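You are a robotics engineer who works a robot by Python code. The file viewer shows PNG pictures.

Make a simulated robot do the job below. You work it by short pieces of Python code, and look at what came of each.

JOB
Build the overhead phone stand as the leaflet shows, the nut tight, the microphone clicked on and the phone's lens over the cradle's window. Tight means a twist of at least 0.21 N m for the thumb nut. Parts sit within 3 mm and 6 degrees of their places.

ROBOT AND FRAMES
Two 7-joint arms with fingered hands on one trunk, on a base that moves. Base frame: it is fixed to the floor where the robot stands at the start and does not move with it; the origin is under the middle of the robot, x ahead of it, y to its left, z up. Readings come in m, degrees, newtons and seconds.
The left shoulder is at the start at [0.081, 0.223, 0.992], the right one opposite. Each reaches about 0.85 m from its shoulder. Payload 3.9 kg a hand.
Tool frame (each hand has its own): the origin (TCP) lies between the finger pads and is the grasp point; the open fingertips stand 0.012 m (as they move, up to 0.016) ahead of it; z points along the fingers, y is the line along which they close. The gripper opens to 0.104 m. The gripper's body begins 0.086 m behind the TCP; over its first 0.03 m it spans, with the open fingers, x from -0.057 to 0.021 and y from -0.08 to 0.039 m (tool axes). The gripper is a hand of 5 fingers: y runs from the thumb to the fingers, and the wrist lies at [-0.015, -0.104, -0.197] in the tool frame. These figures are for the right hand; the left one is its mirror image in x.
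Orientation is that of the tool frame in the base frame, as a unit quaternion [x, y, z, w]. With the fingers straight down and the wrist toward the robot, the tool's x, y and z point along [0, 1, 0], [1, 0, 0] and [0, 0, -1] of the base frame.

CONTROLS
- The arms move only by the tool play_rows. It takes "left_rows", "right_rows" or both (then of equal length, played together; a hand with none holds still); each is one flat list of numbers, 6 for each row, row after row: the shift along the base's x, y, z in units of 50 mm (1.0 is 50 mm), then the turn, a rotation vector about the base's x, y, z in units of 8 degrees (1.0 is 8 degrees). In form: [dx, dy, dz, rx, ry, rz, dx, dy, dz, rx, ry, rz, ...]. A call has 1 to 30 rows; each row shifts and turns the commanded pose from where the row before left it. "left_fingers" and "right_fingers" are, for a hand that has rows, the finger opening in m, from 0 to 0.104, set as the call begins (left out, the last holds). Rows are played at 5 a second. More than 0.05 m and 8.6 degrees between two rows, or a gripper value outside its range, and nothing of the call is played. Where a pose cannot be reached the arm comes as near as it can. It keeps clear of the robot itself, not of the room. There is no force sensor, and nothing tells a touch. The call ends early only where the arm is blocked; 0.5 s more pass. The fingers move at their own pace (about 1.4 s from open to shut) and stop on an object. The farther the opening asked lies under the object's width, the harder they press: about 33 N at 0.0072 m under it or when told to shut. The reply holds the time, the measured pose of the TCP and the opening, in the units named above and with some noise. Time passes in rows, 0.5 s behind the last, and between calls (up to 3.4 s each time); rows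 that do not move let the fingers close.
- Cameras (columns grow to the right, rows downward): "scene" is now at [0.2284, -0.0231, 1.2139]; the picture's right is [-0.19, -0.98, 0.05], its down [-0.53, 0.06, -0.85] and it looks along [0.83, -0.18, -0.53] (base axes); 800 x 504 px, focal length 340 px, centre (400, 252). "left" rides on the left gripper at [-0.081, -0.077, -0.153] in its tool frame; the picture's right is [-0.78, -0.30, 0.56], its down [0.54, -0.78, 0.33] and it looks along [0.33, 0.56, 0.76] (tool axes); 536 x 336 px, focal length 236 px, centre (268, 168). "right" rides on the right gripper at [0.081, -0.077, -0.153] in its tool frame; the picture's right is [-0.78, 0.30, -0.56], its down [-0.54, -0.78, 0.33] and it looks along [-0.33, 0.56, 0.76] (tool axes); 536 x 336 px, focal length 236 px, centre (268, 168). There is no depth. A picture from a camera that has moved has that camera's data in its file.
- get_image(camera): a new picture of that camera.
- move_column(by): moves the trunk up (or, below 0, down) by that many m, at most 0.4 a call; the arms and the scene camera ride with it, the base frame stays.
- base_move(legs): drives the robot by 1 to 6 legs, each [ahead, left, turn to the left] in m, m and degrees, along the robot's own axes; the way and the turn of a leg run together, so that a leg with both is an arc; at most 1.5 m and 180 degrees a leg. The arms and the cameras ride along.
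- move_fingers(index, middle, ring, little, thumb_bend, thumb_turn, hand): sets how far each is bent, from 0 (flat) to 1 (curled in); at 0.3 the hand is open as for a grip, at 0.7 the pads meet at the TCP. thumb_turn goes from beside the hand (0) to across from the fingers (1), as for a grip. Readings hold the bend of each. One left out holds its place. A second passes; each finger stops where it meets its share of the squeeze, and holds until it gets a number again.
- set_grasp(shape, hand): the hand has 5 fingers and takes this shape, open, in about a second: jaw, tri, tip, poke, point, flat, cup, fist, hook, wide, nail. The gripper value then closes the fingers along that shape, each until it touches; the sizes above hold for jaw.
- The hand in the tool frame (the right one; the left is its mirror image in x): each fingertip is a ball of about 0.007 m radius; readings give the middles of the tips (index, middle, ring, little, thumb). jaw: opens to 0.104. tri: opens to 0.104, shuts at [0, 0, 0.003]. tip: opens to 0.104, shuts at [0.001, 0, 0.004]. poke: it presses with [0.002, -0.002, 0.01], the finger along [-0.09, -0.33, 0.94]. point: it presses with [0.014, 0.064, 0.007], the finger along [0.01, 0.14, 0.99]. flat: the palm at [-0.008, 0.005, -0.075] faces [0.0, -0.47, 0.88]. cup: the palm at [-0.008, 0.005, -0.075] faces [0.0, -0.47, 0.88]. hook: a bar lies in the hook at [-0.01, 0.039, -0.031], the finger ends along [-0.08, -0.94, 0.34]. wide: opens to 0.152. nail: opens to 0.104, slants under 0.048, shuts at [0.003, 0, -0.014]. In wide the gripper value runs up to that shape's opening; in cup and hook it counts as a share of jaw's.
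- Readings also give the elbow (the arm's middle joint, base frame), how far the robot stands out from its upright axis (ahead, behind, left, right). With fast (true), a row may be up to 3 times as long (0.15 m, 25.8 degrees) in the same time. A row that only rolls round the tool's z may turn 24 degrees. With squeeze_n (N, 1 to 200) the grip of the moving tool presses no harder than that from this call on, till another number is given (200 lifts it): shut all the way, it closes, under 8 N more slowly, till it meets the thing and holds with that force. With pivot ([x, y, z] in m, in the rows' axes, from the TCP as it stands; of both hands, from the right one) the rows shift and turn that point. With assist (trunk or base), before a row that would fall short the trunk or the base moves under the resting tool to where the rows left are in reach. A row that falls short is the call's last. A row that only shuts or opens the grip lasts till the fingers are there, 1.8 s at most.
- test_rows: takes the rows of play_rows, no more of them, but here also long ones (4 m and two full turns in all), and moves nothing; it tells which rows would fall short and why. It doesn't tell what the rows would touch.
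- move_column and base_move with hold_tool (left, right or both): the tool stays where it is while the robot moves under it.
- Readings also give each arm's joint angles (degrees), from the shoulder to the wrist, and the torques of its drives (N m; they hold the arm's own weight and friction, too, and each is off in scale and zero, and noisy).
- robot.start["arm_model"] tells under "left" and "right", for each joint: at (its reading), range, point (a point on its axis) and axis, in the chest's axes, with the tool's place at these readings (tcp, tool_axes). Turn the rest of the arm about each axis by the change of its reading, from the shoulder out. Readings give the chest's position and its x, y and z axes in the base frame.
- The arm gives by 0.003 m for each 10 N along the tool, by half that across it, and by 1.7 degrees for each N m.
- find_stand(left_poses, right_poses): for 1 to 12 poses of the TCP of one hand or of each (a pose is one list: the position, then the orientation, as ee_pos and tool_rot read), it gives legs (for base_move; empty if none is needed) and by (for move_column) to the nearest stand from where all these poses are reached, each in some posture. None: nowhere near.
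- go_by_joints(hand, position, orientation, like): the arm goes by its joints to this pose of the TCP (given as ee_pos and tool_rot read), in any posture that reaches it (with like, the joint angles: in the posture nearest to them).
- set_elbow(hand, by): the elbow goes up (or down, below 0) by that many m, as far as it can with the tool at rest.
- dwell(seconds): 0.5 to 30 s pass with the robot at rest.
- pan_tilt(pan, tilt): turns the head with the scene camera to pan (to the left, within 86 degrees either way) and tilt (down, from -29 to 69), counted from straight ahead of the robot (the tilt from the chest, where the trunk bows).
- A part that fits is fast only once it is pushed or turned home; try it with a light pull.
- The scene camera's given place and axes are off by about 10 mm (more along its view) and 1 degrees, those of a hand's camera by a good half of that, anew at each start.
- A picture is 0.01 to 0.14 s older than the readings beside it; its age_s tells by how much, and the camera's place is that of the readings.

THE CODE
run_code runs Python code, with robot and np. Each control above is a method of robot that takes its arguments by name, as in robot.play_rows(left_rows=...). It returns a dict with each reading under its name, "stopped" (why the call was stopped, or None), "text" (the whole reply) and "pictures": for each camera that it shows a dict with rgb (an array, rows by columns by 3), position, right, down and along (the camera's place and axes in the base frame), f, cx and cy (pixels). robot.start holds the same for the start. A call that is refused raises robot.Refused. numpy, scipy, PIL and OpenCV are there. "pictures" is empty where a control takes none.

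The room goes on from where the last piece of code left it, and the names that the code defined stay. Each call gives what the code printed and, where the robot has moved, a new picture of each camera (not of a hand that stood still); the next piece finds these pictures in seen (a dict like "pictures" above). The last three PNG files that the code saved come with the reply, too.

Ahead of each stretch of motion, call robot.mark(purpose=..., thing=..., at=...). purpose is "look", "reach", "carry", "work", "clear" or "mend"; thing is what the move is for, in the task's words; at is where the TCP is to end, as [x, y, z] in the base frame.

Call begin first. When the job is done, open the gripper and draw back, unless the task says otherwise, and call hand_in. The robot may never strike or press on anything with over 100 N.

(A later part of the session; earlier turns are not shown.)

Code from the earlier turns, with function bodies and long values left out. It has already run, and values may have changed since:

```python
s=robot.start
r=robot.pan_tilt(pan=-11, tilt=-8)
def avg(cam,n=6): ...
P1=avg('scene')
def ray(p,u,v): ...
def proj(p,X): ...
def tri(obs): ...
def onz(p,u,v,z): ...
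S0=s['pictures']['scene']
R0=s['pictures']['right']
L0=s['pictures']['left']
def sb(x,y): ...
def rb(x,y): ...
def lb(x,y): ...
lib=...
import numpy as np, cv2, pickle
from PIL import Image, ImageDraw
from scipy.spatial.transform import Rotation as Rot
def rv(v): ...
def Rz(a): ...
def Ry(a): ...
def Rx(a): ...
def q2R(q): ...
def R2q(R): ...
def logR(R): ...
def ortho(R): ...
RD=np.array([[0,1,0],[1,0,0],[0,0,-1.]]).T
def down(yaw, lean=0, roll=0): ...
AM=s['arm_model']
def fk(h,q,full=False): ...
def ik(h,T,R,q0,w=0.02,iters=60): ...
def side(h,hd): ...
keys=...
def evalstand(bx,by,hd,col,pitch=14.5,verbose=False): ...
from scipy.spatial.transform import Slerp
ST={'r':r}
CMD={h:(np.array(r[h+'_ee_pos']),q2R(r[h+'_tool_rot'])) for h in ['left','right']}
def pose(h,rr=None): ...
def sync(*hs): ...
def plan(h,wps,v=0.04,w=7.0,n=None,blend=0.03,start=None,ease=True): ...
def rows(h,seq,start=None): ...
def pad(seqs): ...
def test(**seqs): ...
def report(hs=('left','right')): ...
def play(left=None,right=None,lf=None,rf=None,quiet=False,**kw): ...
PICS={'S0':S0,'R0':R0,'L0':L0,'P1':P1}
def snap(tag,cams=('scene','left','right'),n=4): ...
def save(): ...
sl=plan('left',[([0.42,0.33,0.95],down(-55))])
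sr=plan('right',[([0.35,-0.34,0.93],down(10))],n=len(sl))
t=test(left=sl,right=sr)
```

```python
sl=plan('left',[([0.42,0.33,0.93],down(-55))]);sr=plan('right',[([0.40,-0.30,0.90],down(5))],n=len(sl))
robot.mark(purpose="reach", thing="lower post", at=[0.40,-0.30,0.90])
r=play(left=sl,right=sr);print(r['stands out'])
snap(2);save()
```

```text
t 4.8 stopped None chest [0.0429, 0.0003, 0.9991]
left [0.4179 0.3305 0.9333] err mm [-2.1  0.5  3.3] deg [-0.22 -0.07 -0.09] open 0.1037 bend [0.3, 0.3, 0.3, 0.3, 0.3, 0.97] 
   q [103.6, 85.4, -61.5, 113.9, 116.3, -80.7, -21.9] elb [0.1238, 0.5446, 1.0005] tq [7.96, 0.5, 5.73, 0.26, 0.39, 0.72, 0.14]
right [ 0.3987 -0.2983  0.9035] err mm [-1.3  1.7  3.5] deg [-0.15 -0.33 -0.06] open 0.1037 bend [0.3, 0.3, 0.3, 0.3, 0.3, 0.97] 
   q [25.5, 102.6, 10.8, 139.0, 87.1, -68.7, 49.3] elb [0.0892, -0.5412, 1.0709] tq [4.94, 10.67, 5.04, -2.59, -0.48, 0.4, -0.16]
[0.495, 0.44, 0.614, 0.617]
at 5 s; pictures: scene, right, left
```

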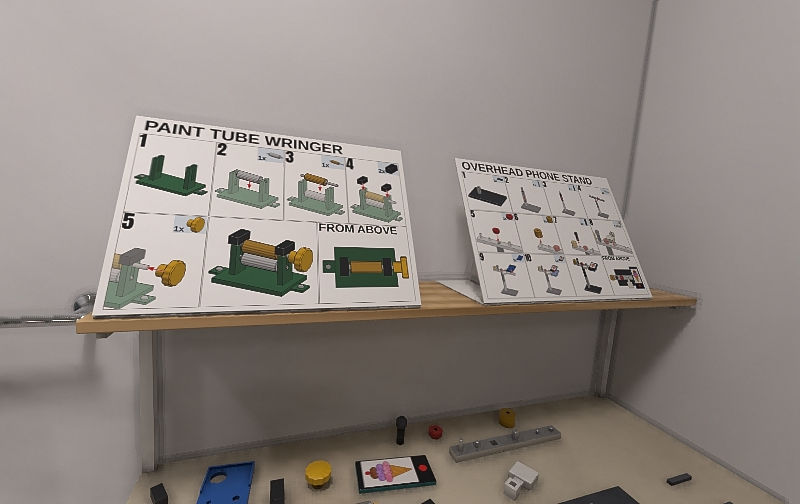

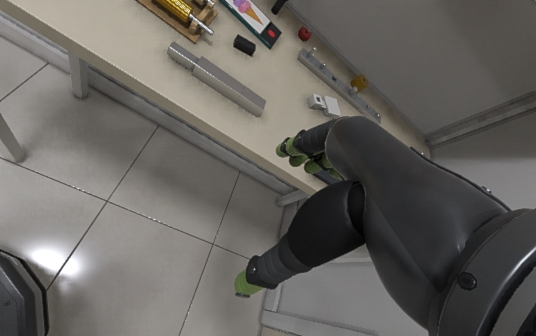

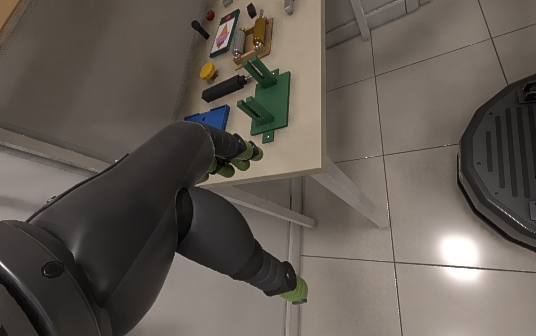

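```python
for uv in [(745,600),(700,800),(665,1000)]: print('wall R0',onz(R0,uv[0]/3,uv[1]/3,0))
R2=PICS['R2'];L2=PICS['L2']
for uv in [(280,200),(262,270),(250,330)]: print('wall R2',onz(R2,*uv,0))
print('base front',onz(L2,459,170,0.0),onz(L2,459,170,0.2), onz(L2,480,115,0.2))
print('tbl corner',tri([(L2,327,171),(S0,110,487)]))
print('leg FL',onz(L2,385,225,0))
im=Image.fromarray(PICS['S2']['rgb'])
im.crop((445,150,660,310)).resize((1505,1120),Image.LANCZOS).save('a.png')
Image.fromarray(R2['rgb']).resize((1608,1008),Image.LANCZOS).save('b.png')
```

```text
wall R0 [ 0.9433 -0.8314  0.    ]
wall R0 [ 0.5734 -0.8924  0.    ]
wall R0 [ 0.2935 -0.9555  0.    ]
wall R2 [ 1.0055 -0.7789  0.    ]
wall R2 [ 0.6187 -0.832   0.    ]
wall R2 [ 0.3775 -0.8821  0.    ]
base front [ 0.2566 -0.032   0.    ] [0.2661 0.0379 0.2   ] [ 0.2128 -0.1473  0.2   ]
tbl corner (array([0.4539, 0.2399, 0.7748]), [[-6.7, -1.7], [-3.8, 11.2]])
leg FL [0.4957 0.211  0.    ]
at 5 s; pictures: a.png, b.png
```

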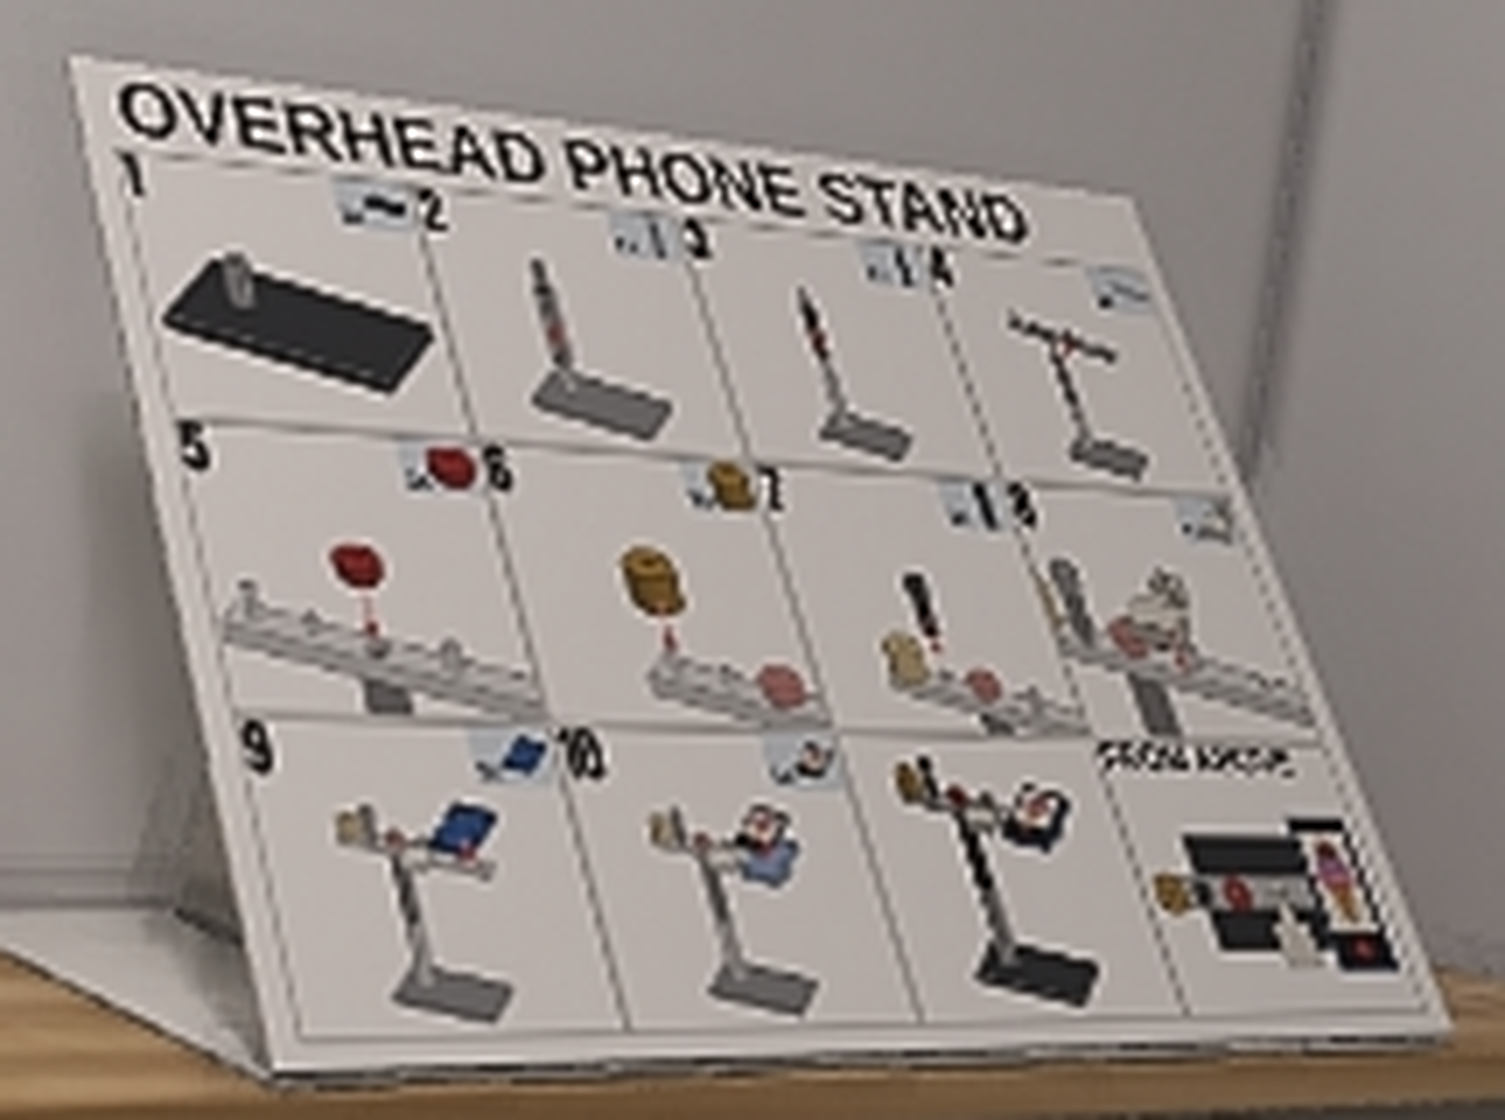

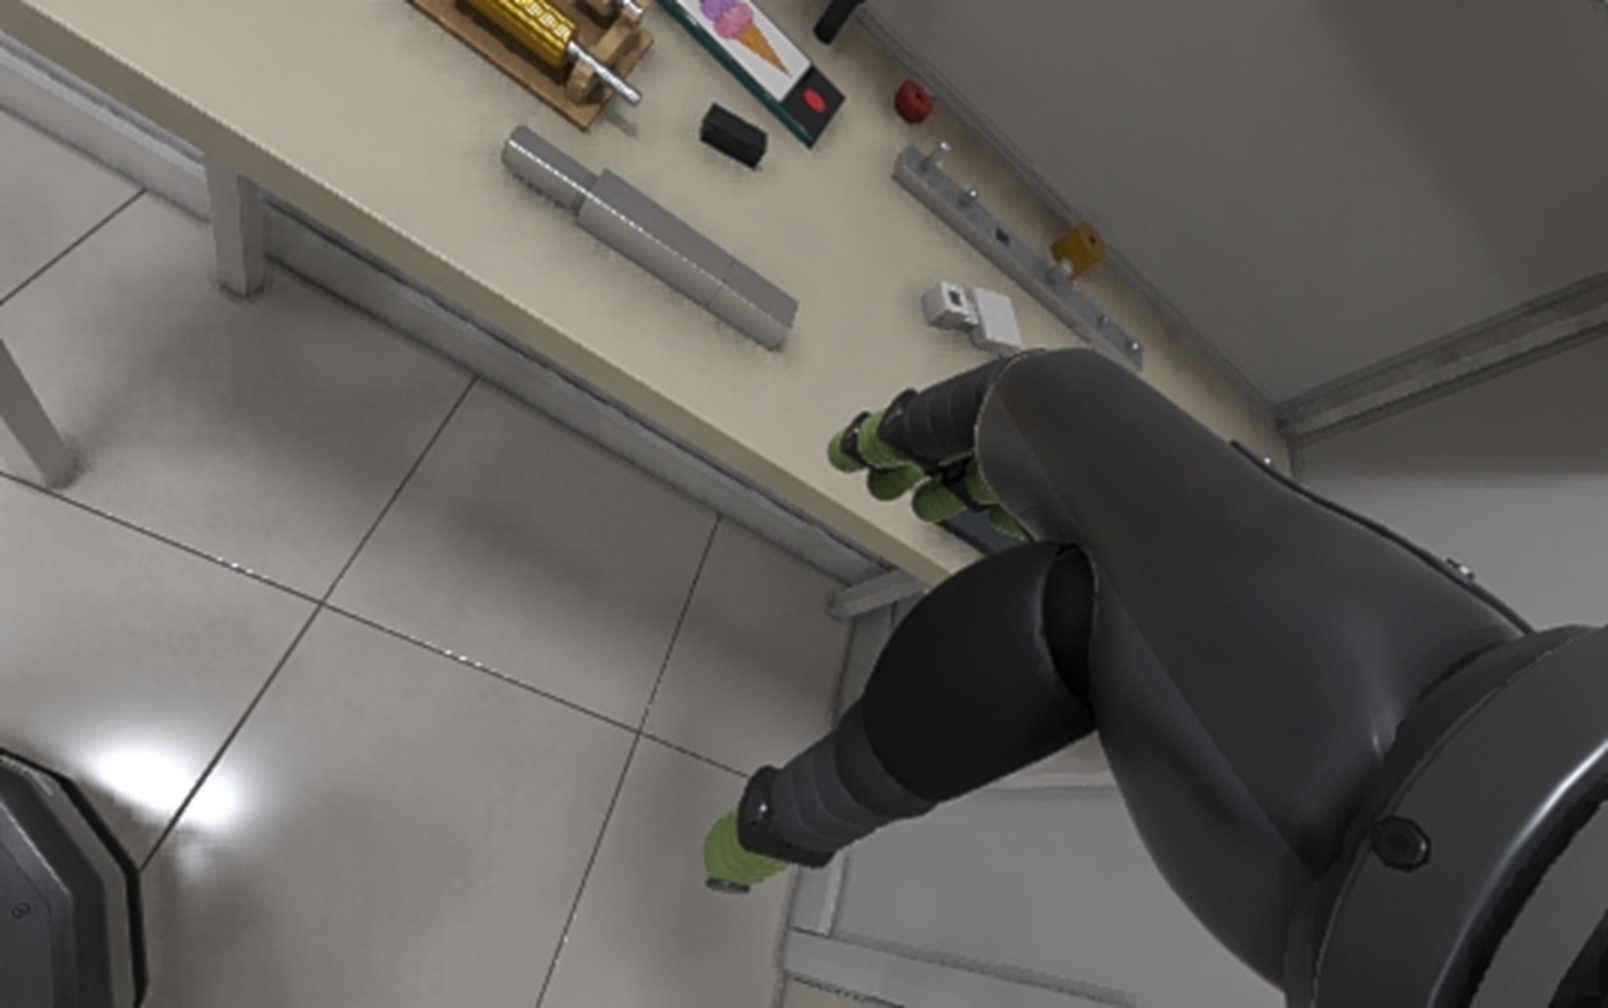

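```python
robot.mark(purpose="look", thing="room beside the table", at=[0.40,-0.30,0.90])
ST['r']=robot.pan_tilt(pan=-55, tilt=12);report()
snap(3,('scene',))
```

```text
t 6.3 stopped None chest [0.0429, 0.0003, 0.9991]
left [0.4179 0.3304 0.9333] err mm [-2.1  0.4  3.3] deg [-0.22 -0.07 -0.09] open 0.1037 bend [0.3, 0.3, 0.3, 0.3, 0.3, 0.97] 
   q [103.6, 85.4, -61.5, 113.9, 116.3, -80.7, -21.9] elb [0.1238, 0.5446, 1.0005] tq [7.53, 1.03, 5.7, -0.02, 0.36, 0.79, 0.09]
right [ 0.3987 -0.2984  0.9033] err mm [-1.3  1.6  3.3] deg [-0.15 -0.33 -0.06] open 0.1037 bend [0.3, 0.3, 0.3, 0.3, 0.3, 0.97] 
   q [25.4, 102.6, 10.8, 139.0, 87.1, -68.7, 49.3] elb [0.0892, -0.5412, 1.0709] tq [4.89, 11.18, 5.0, -1.77, -0.49, 0.41, -0.1]
at 6 s; pictures: scene
```

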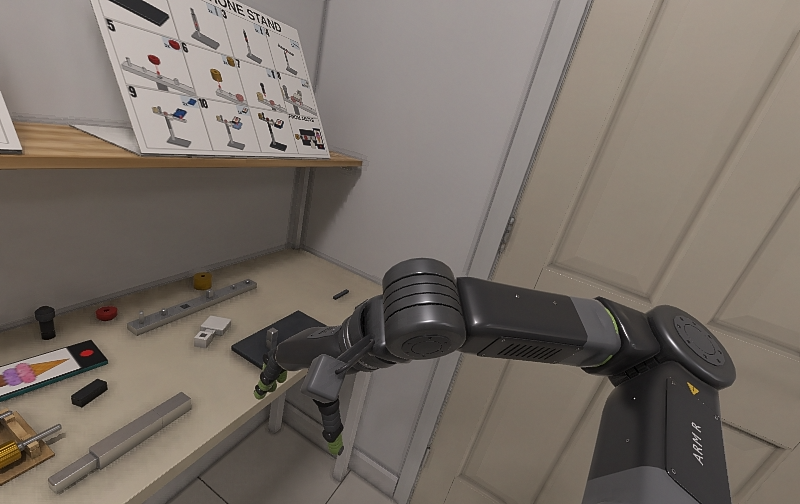

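```python
robot.mark(purpose="reach", thing="lower post", at=[0.58,-0.56,0.90])
ST['r']=robot.base_move(legs=[[0.215,-0.22,-5]]);sync();report();print(ST['r']['robot x, y, heading'],ST['r']['stands out'])
snap(4)
robot.mark(purpose="look", thing="leaflet", at=[0.58,-0.56,0.90])
ST['r']=robot.pan_tilt(pan=-5, tilt=0)
snap(5,('scene',));save()
Image.fromarray(PICS['S4']['rgb']).save('a.png')
```

```text
t 8.8 stopped None chest [0.2468, -0.2322, 1.0008]
left [0.6486 0.0653 0.9338] err mm [0. 0. 0.] deg [0. 0. 0.] open 0.1037 bend [0.3, 0.3, 0.3, 0.3, 0.3, 0.97] 
   q [103.6, 85.4, -61.5, 113.7, 116.2, -80.7, -21.9] elb [0.3768, 0.3087, 0.9998] tq [7.8, 0.67, 5.6, 0.05, 0.36, 0.7, 0.11]
right [ 0.5743 -0.5621  0.9023] err mm [0. 0. 0.] deg [0. 0. 0.] open 0.1037 bend [0.3, 0.3, 0.3, 0.3, 0.3, 0.97] 
   q [25.6, 102.4, 10.7, 139.0, 87.1, -68.8, 49.2] elb [0.242, -0.773, 1.0667] tq [5.28, 11.51, 5.15, -1.8, -0.44, 0.42, -0.14]
[0.2013, -0.2287, -4.5] [0.496, 0.44, 0.614, 0.617]
at 10 s; pictures: scene, right, left, a.png
```

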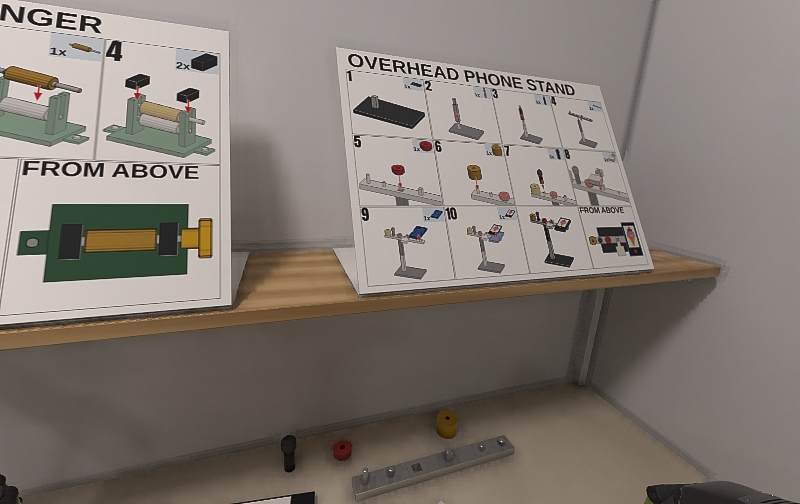

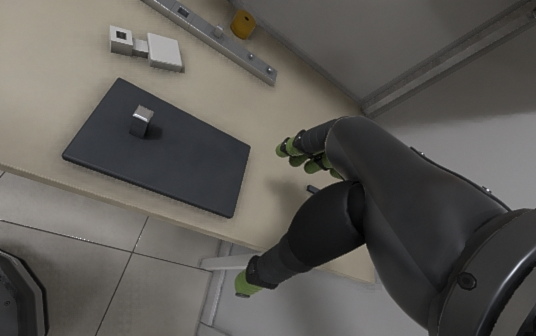

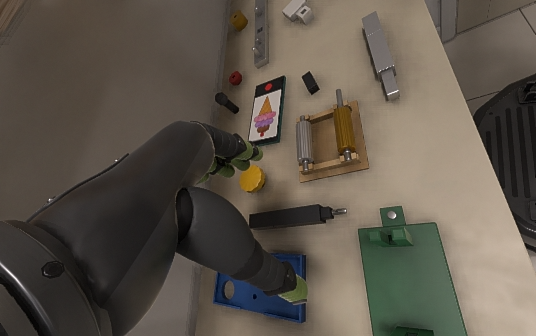

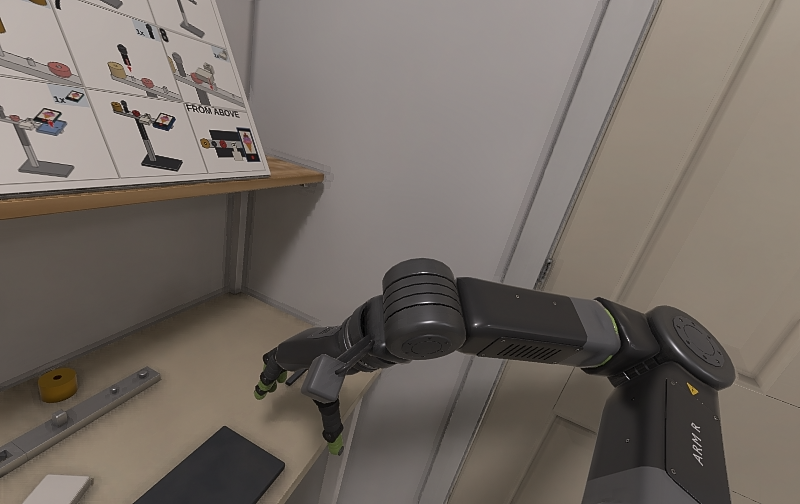

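```python
def crop(key,box,sc=None,name='a.png',gamma=1.0,grid=0):
    p=PICS[key] if isinstance(key,str) else key
    a=p['rgb']
    if gamma!=1: a=(255*(a/255.)**gamma).astype(np.uint8)
    im=Image.fromarray(a).crop(box);sc=sc or int(min(1500/im.width,1100/im.height))
    im=im.resize((im.width*sc,im.height*sc),Image.BICUBIC)
    if name: im.save(name)
    return im
crop('S5',(335,40,660,300),5,'a.png')
crop('S5',(560,140,660,275),9,'b.png')
crop('S4',(0,0,280,190),6,'c.png')
```

```text
at 10 s; pictures: a.png, b.png, c.png
```

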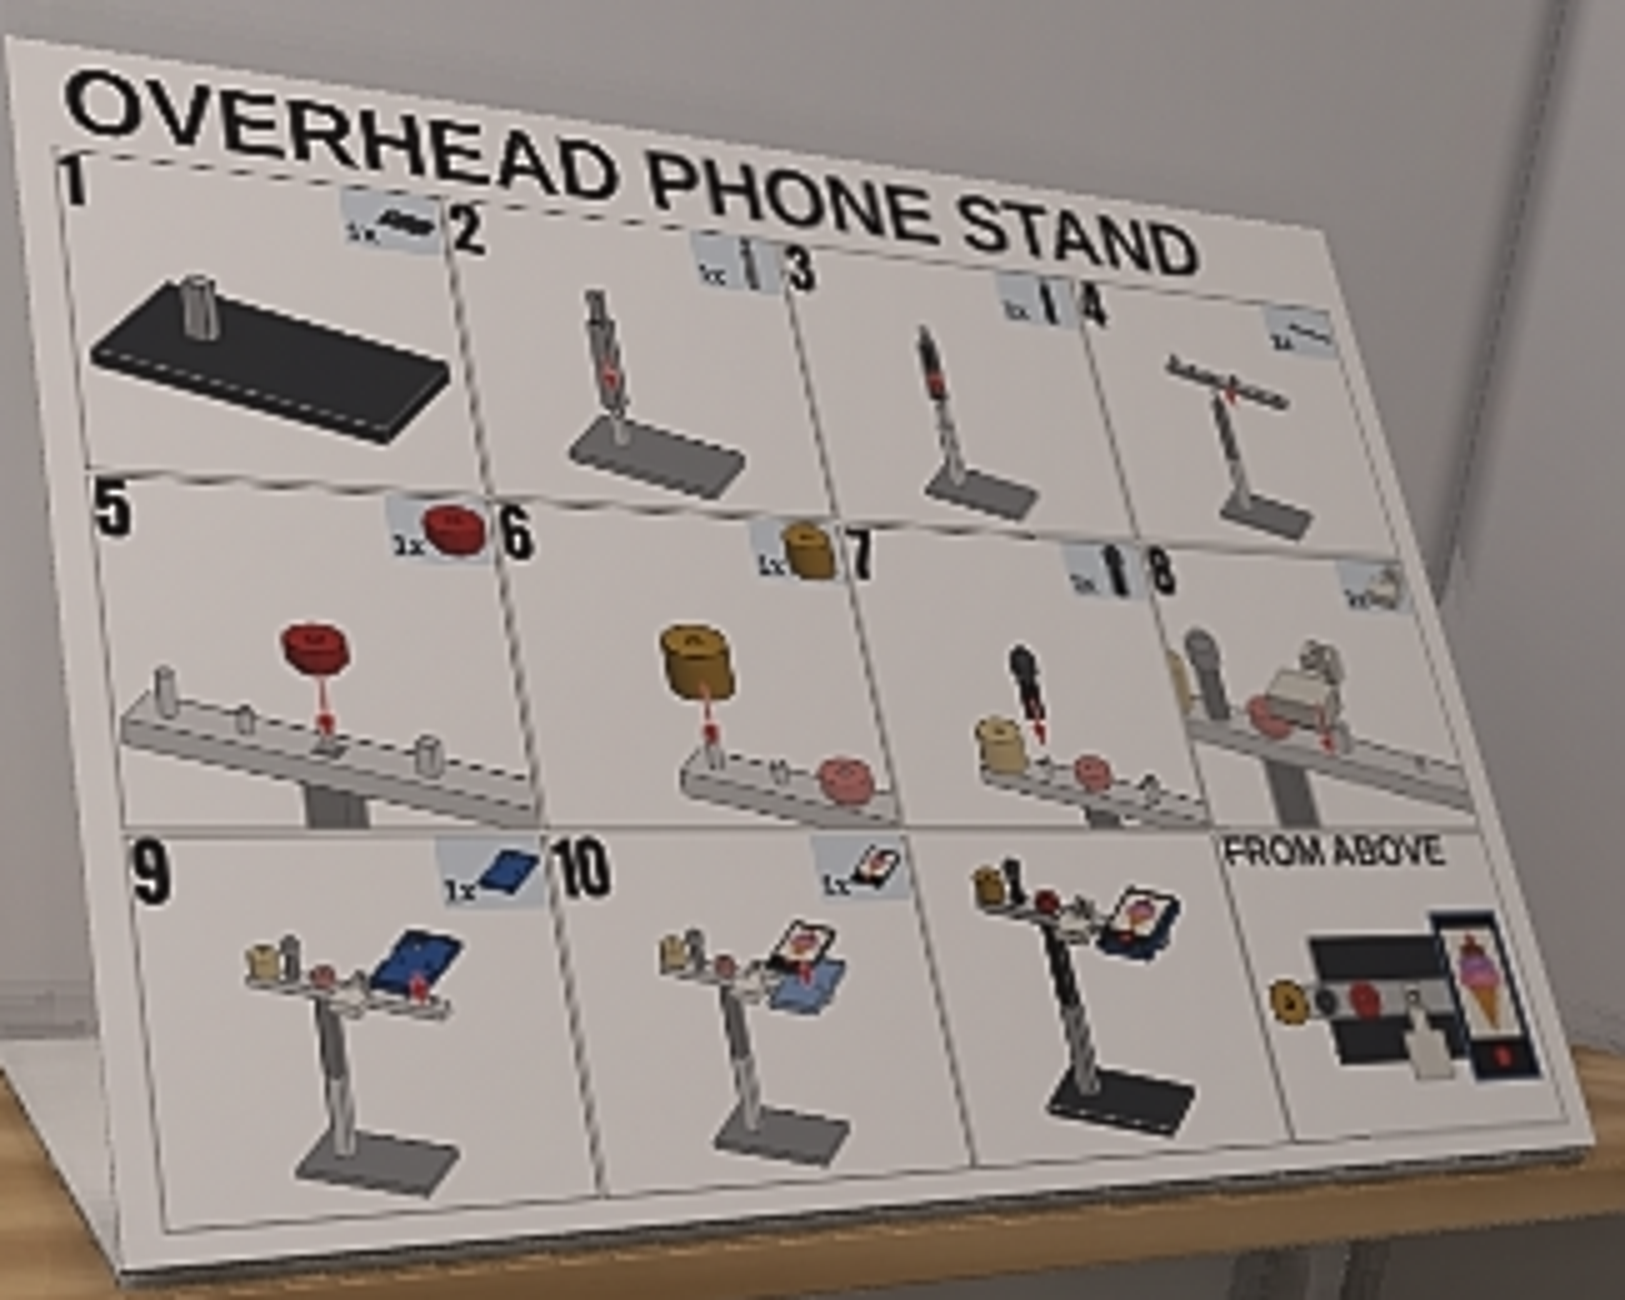

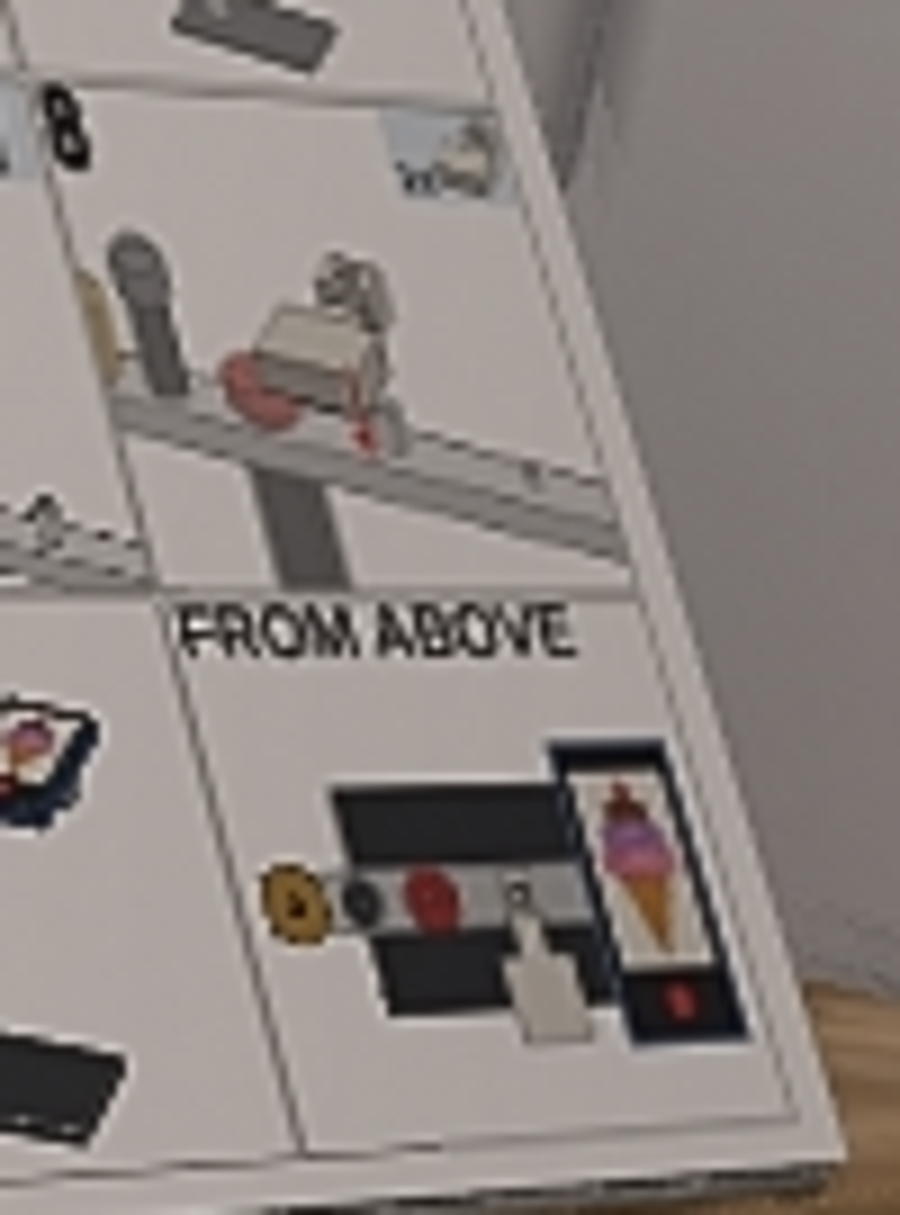

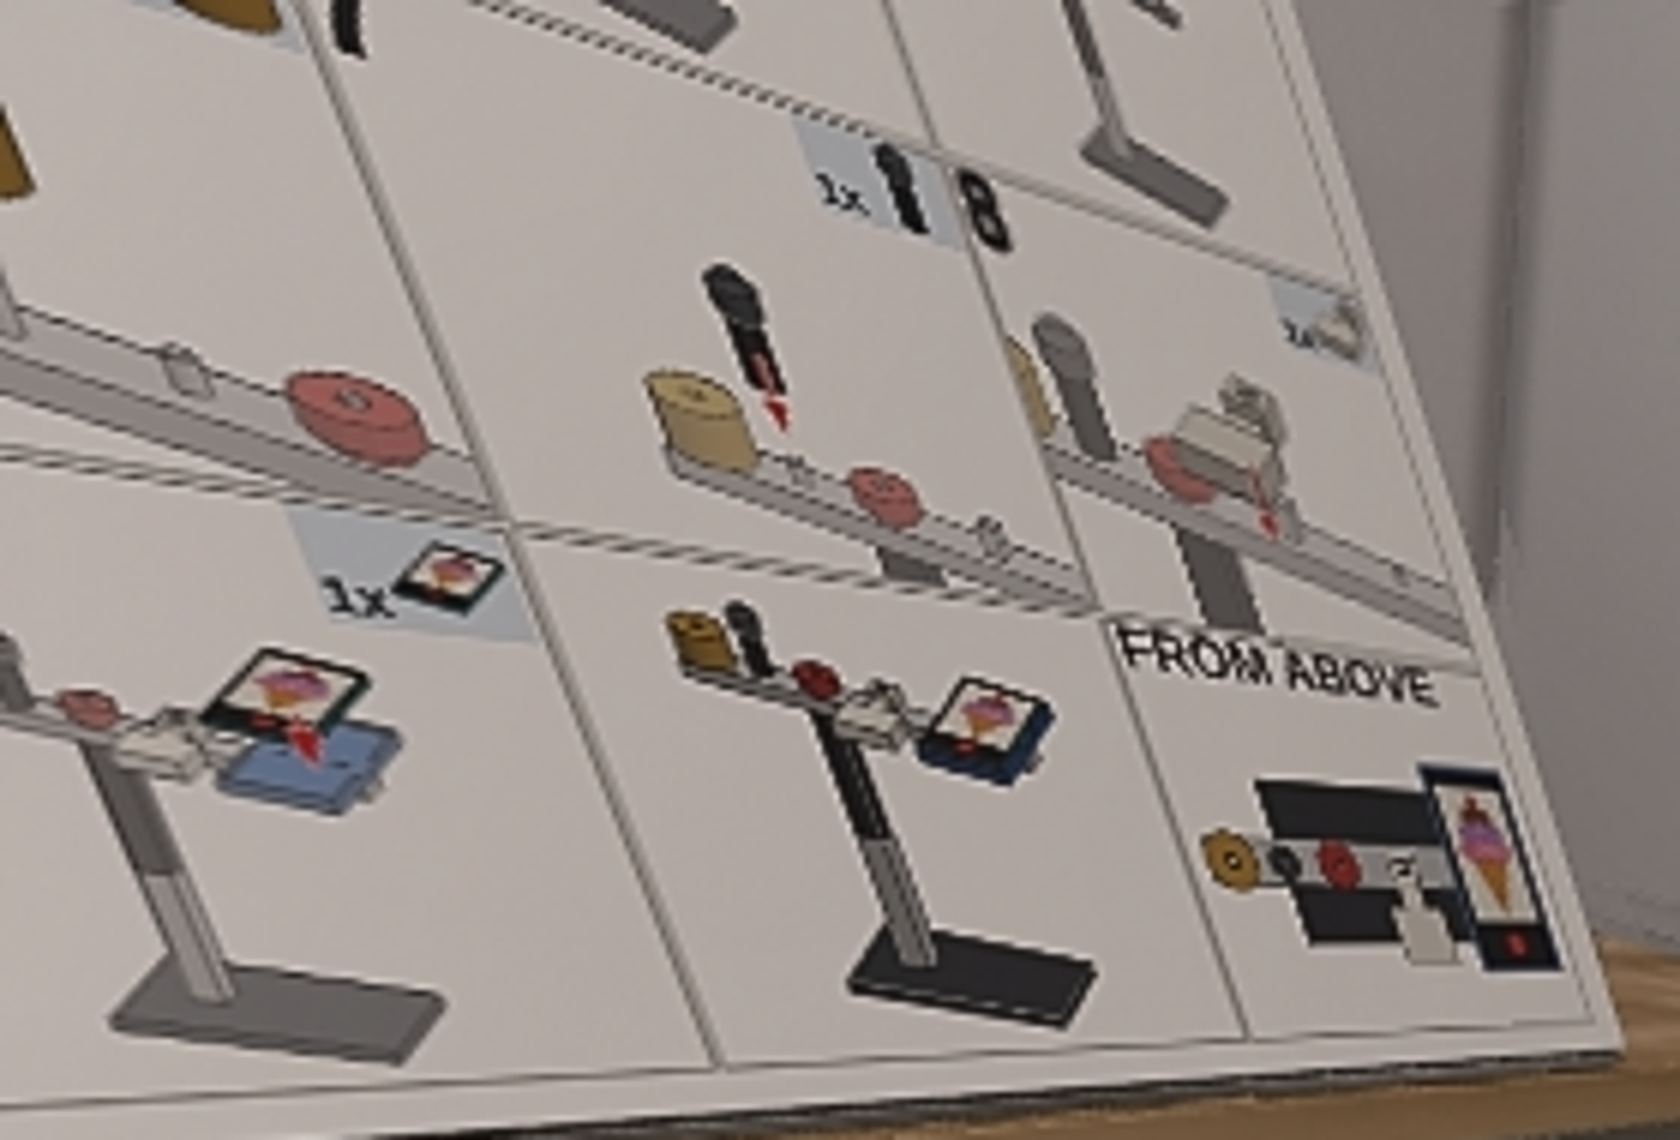

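```python
robot.mark(purpose="look", thing="parts on the table", at=[0.574,-0.562,0.902])
ST['r']=robot.pan_tilt(pan=0, tilt=42)
snap(6,('scene',),n=8);save()
crop('S6',(0,0,800,504),2,'a.png')
```

```text
at 12 s; pictures: scene, a.png
```

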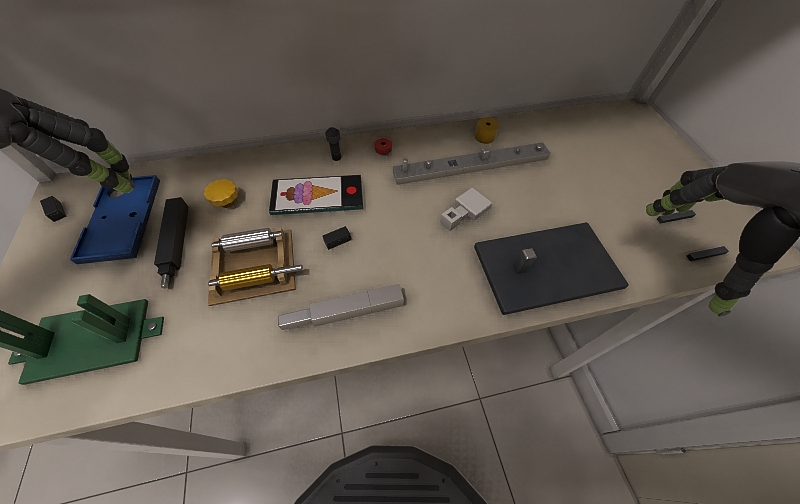

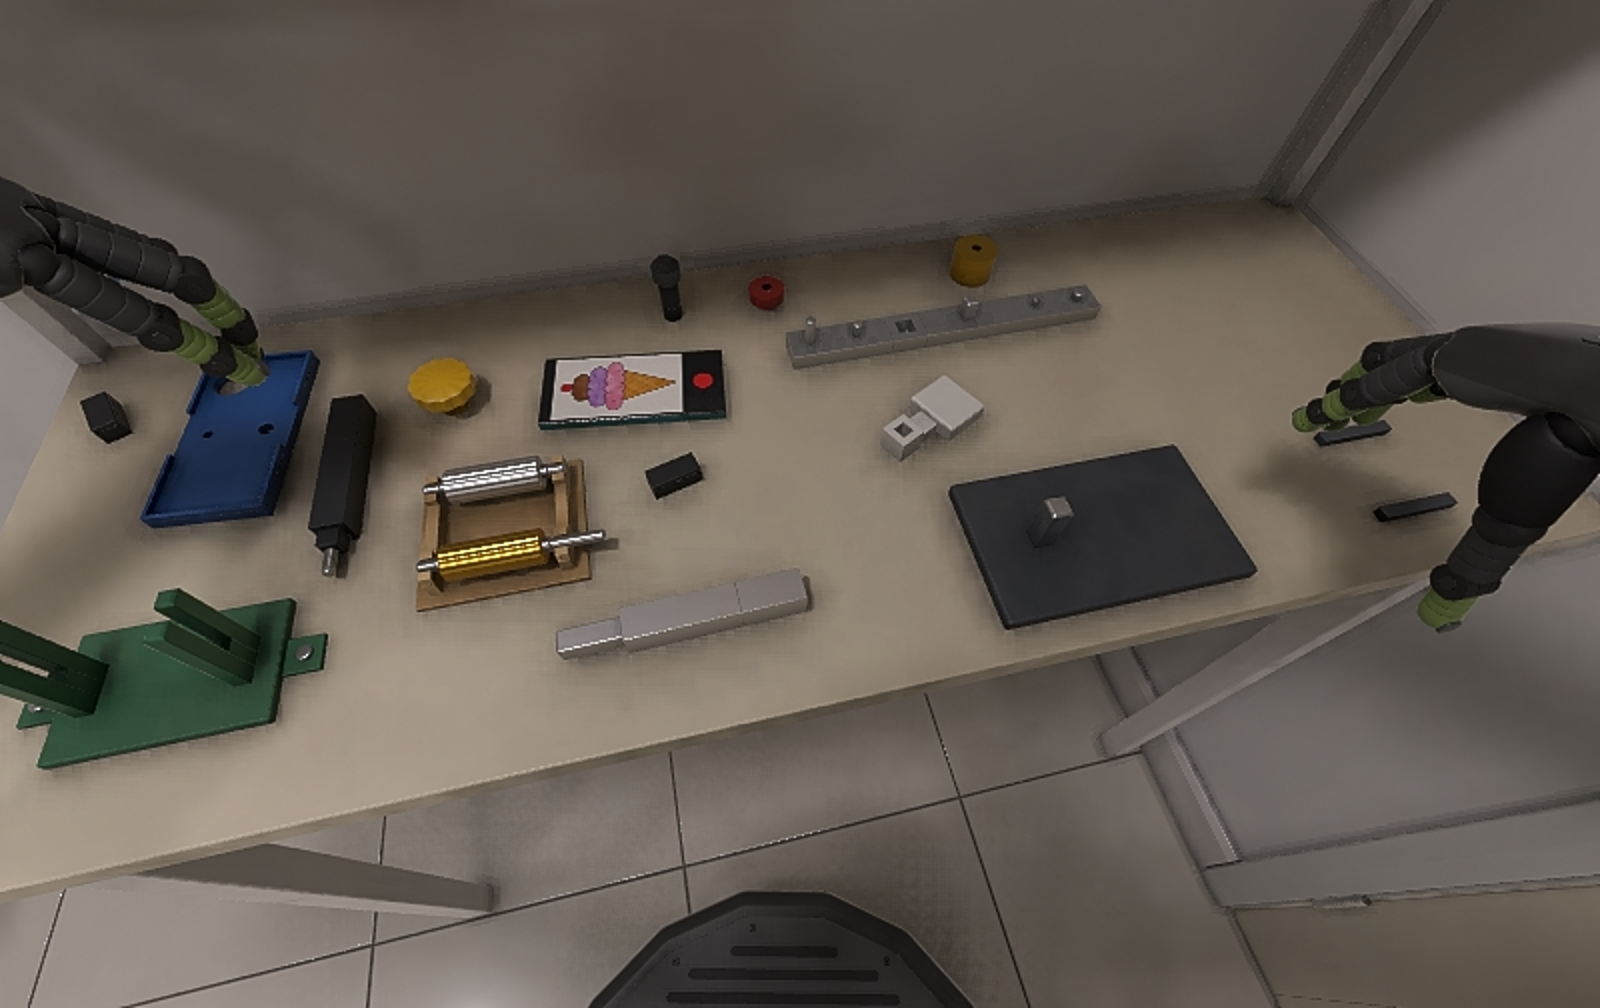

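```python
crop('R4',(0,0,536,336),3,'a.png',0.8)
crop('L4',(180,0,480,336),4,'b.png',0.8)
crop('L2',(170,0,400,240),5,'c.png',0.8)
```

```text
at 12 s; pictures: a.png, b.png, c.png
```

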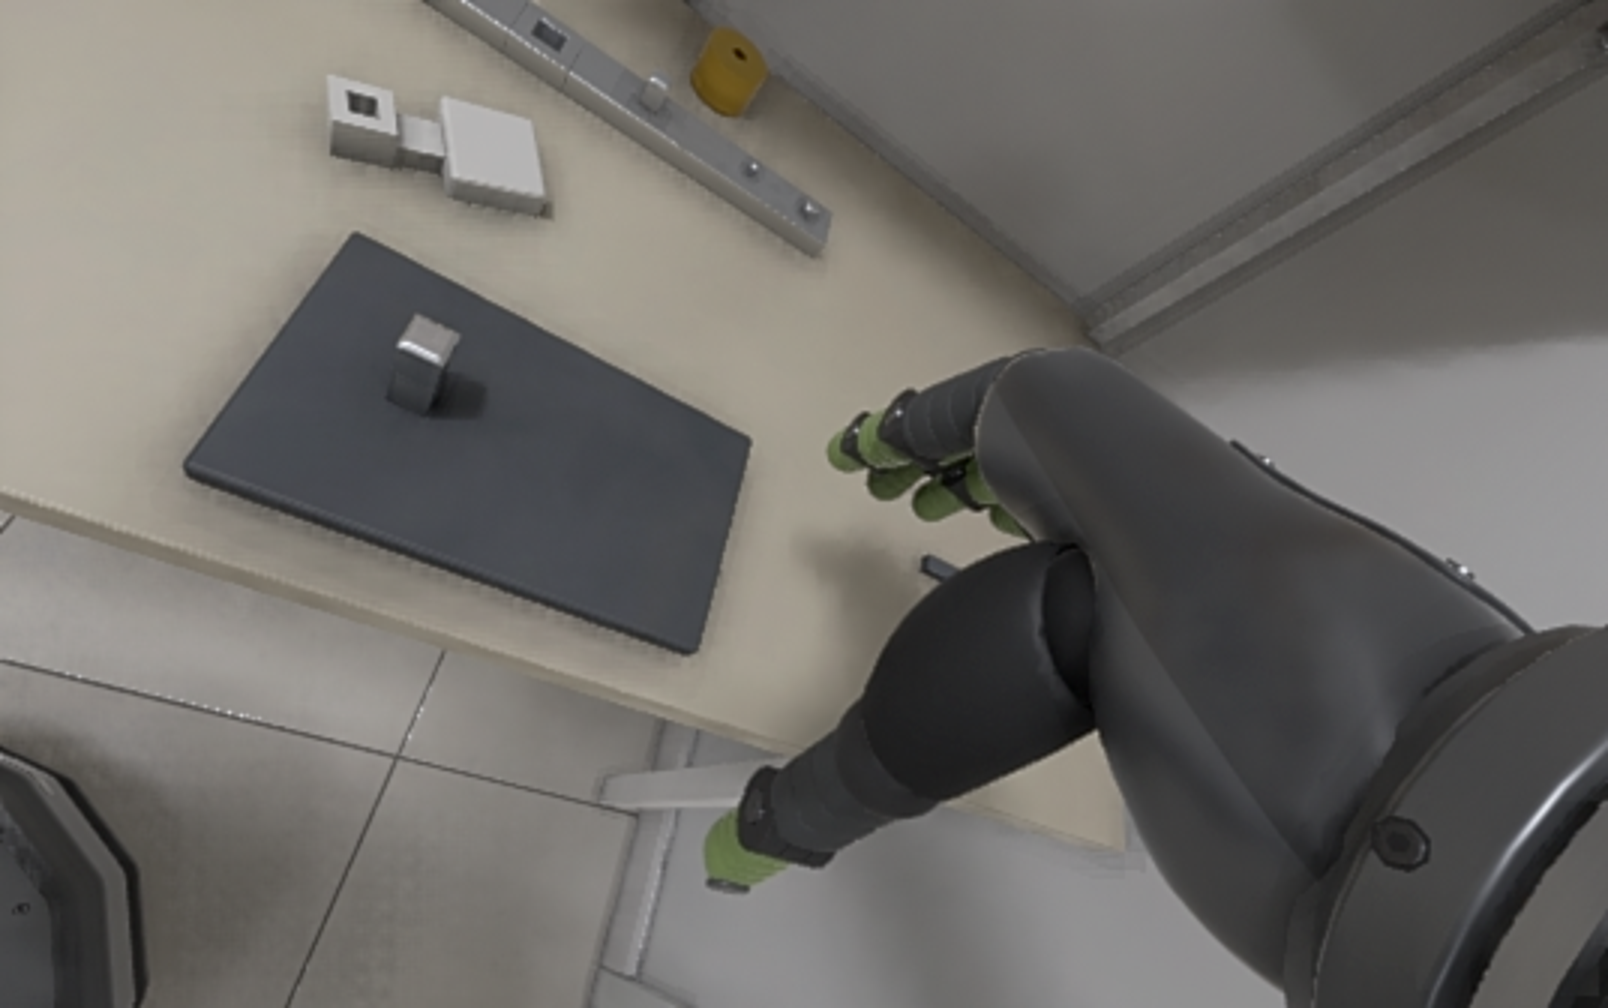

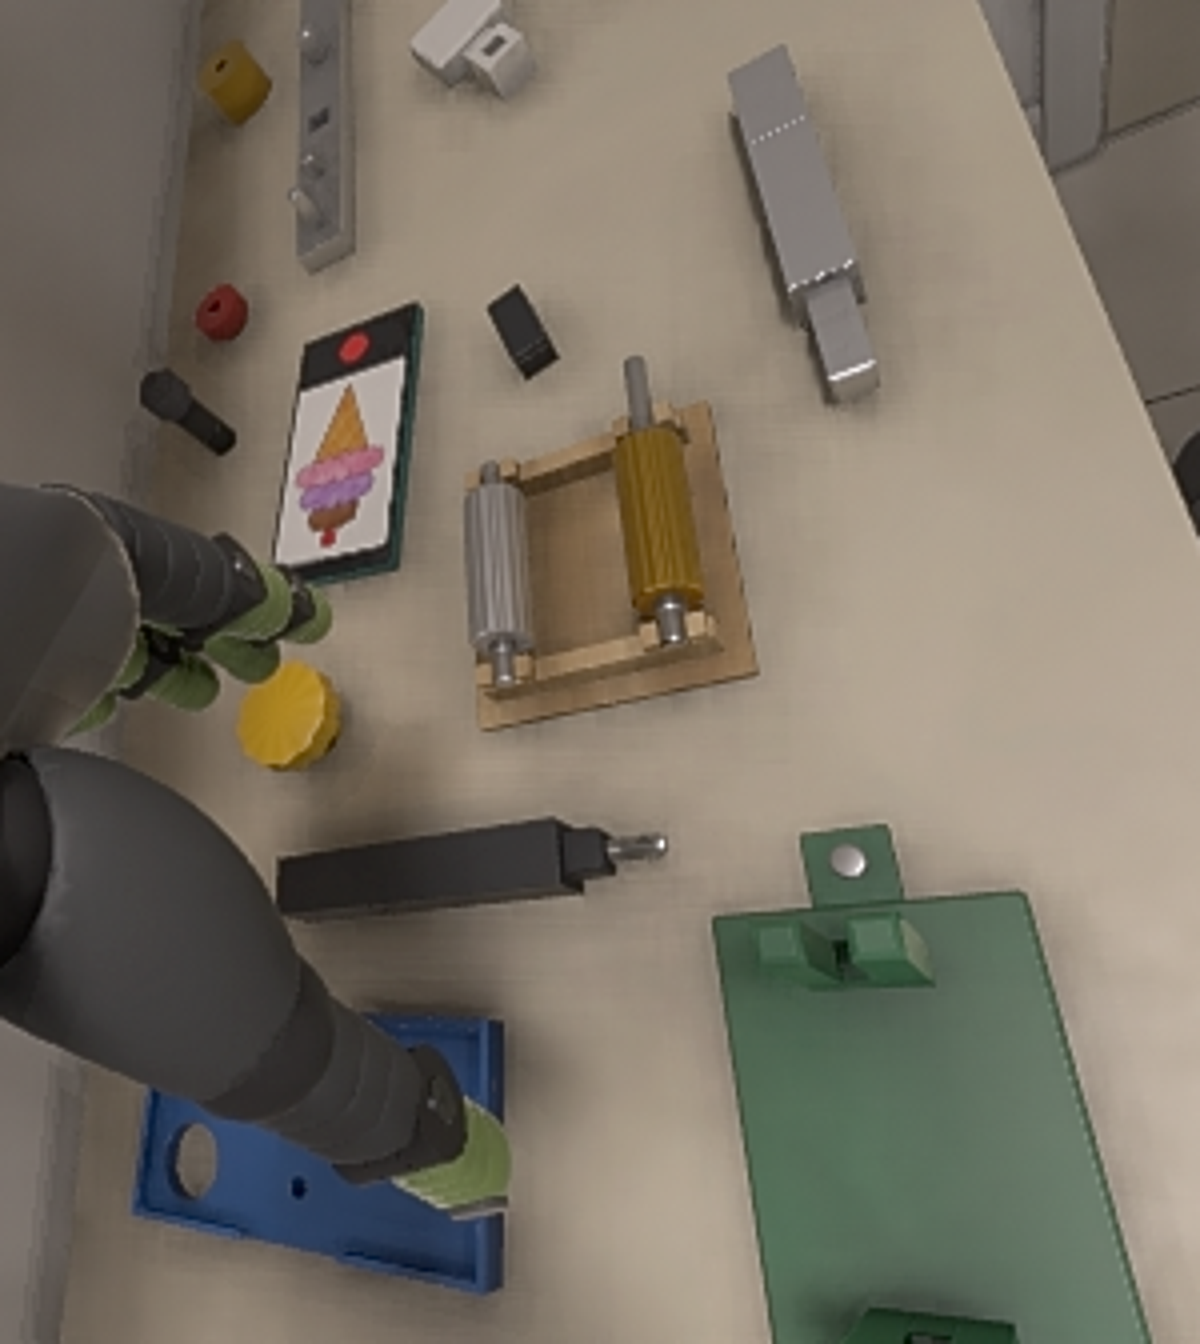

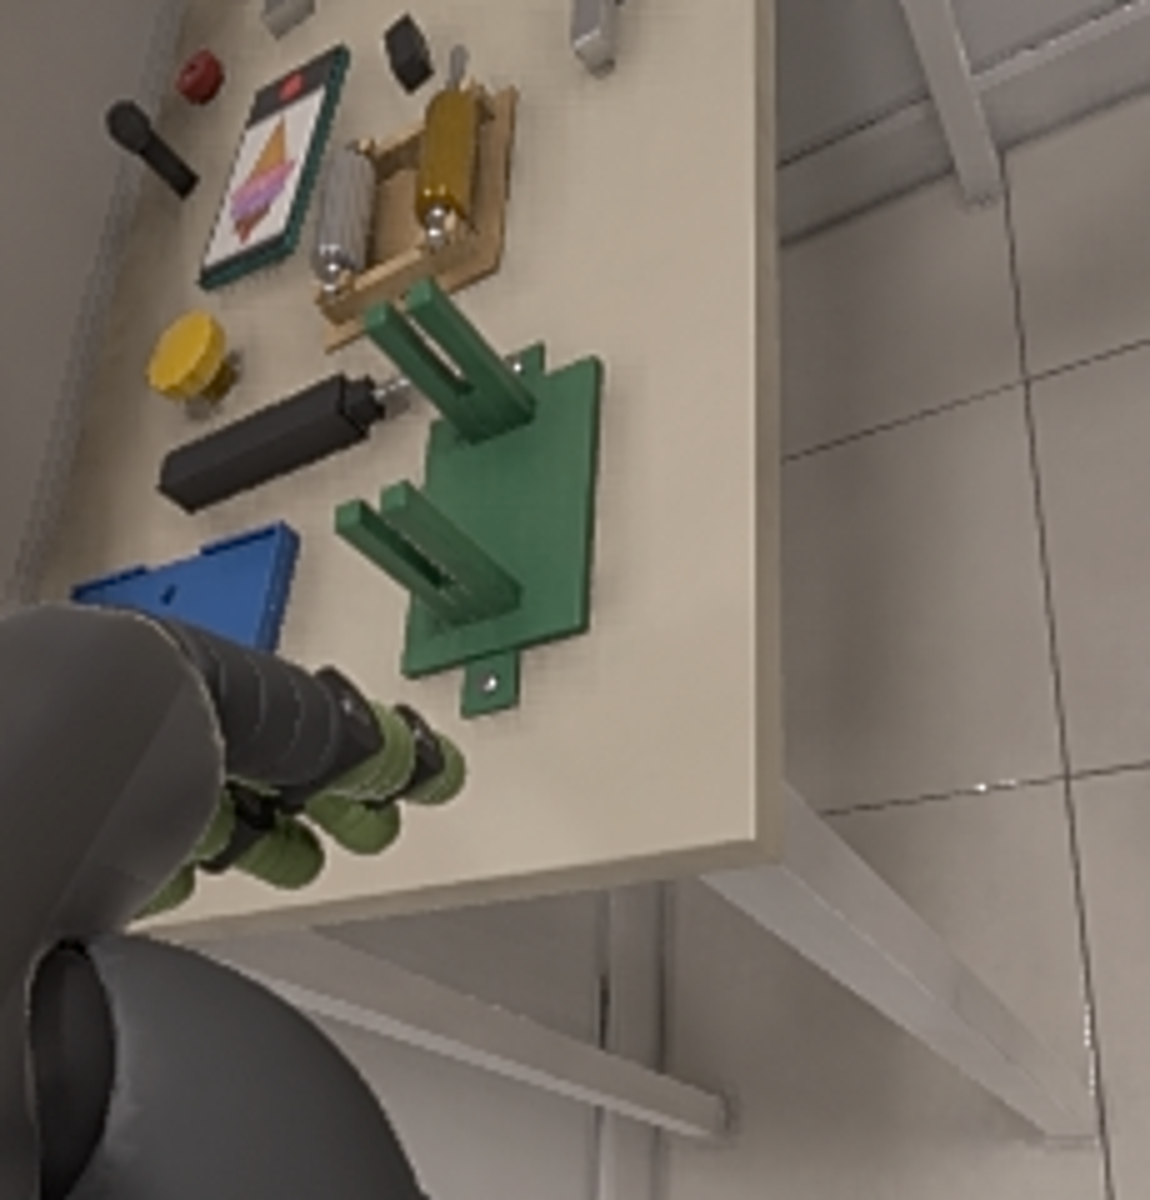

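```python
crop('S6',(370,105,640,325),6,'a.png',0.8)
crop('S6',(60,160,260,300),8,'b.png',0.7)
crop('S6',(255,115,415,340),6,'c.png',0.8)
```

```text
at 12 s; pictures: a.png, b.png, c.png
```

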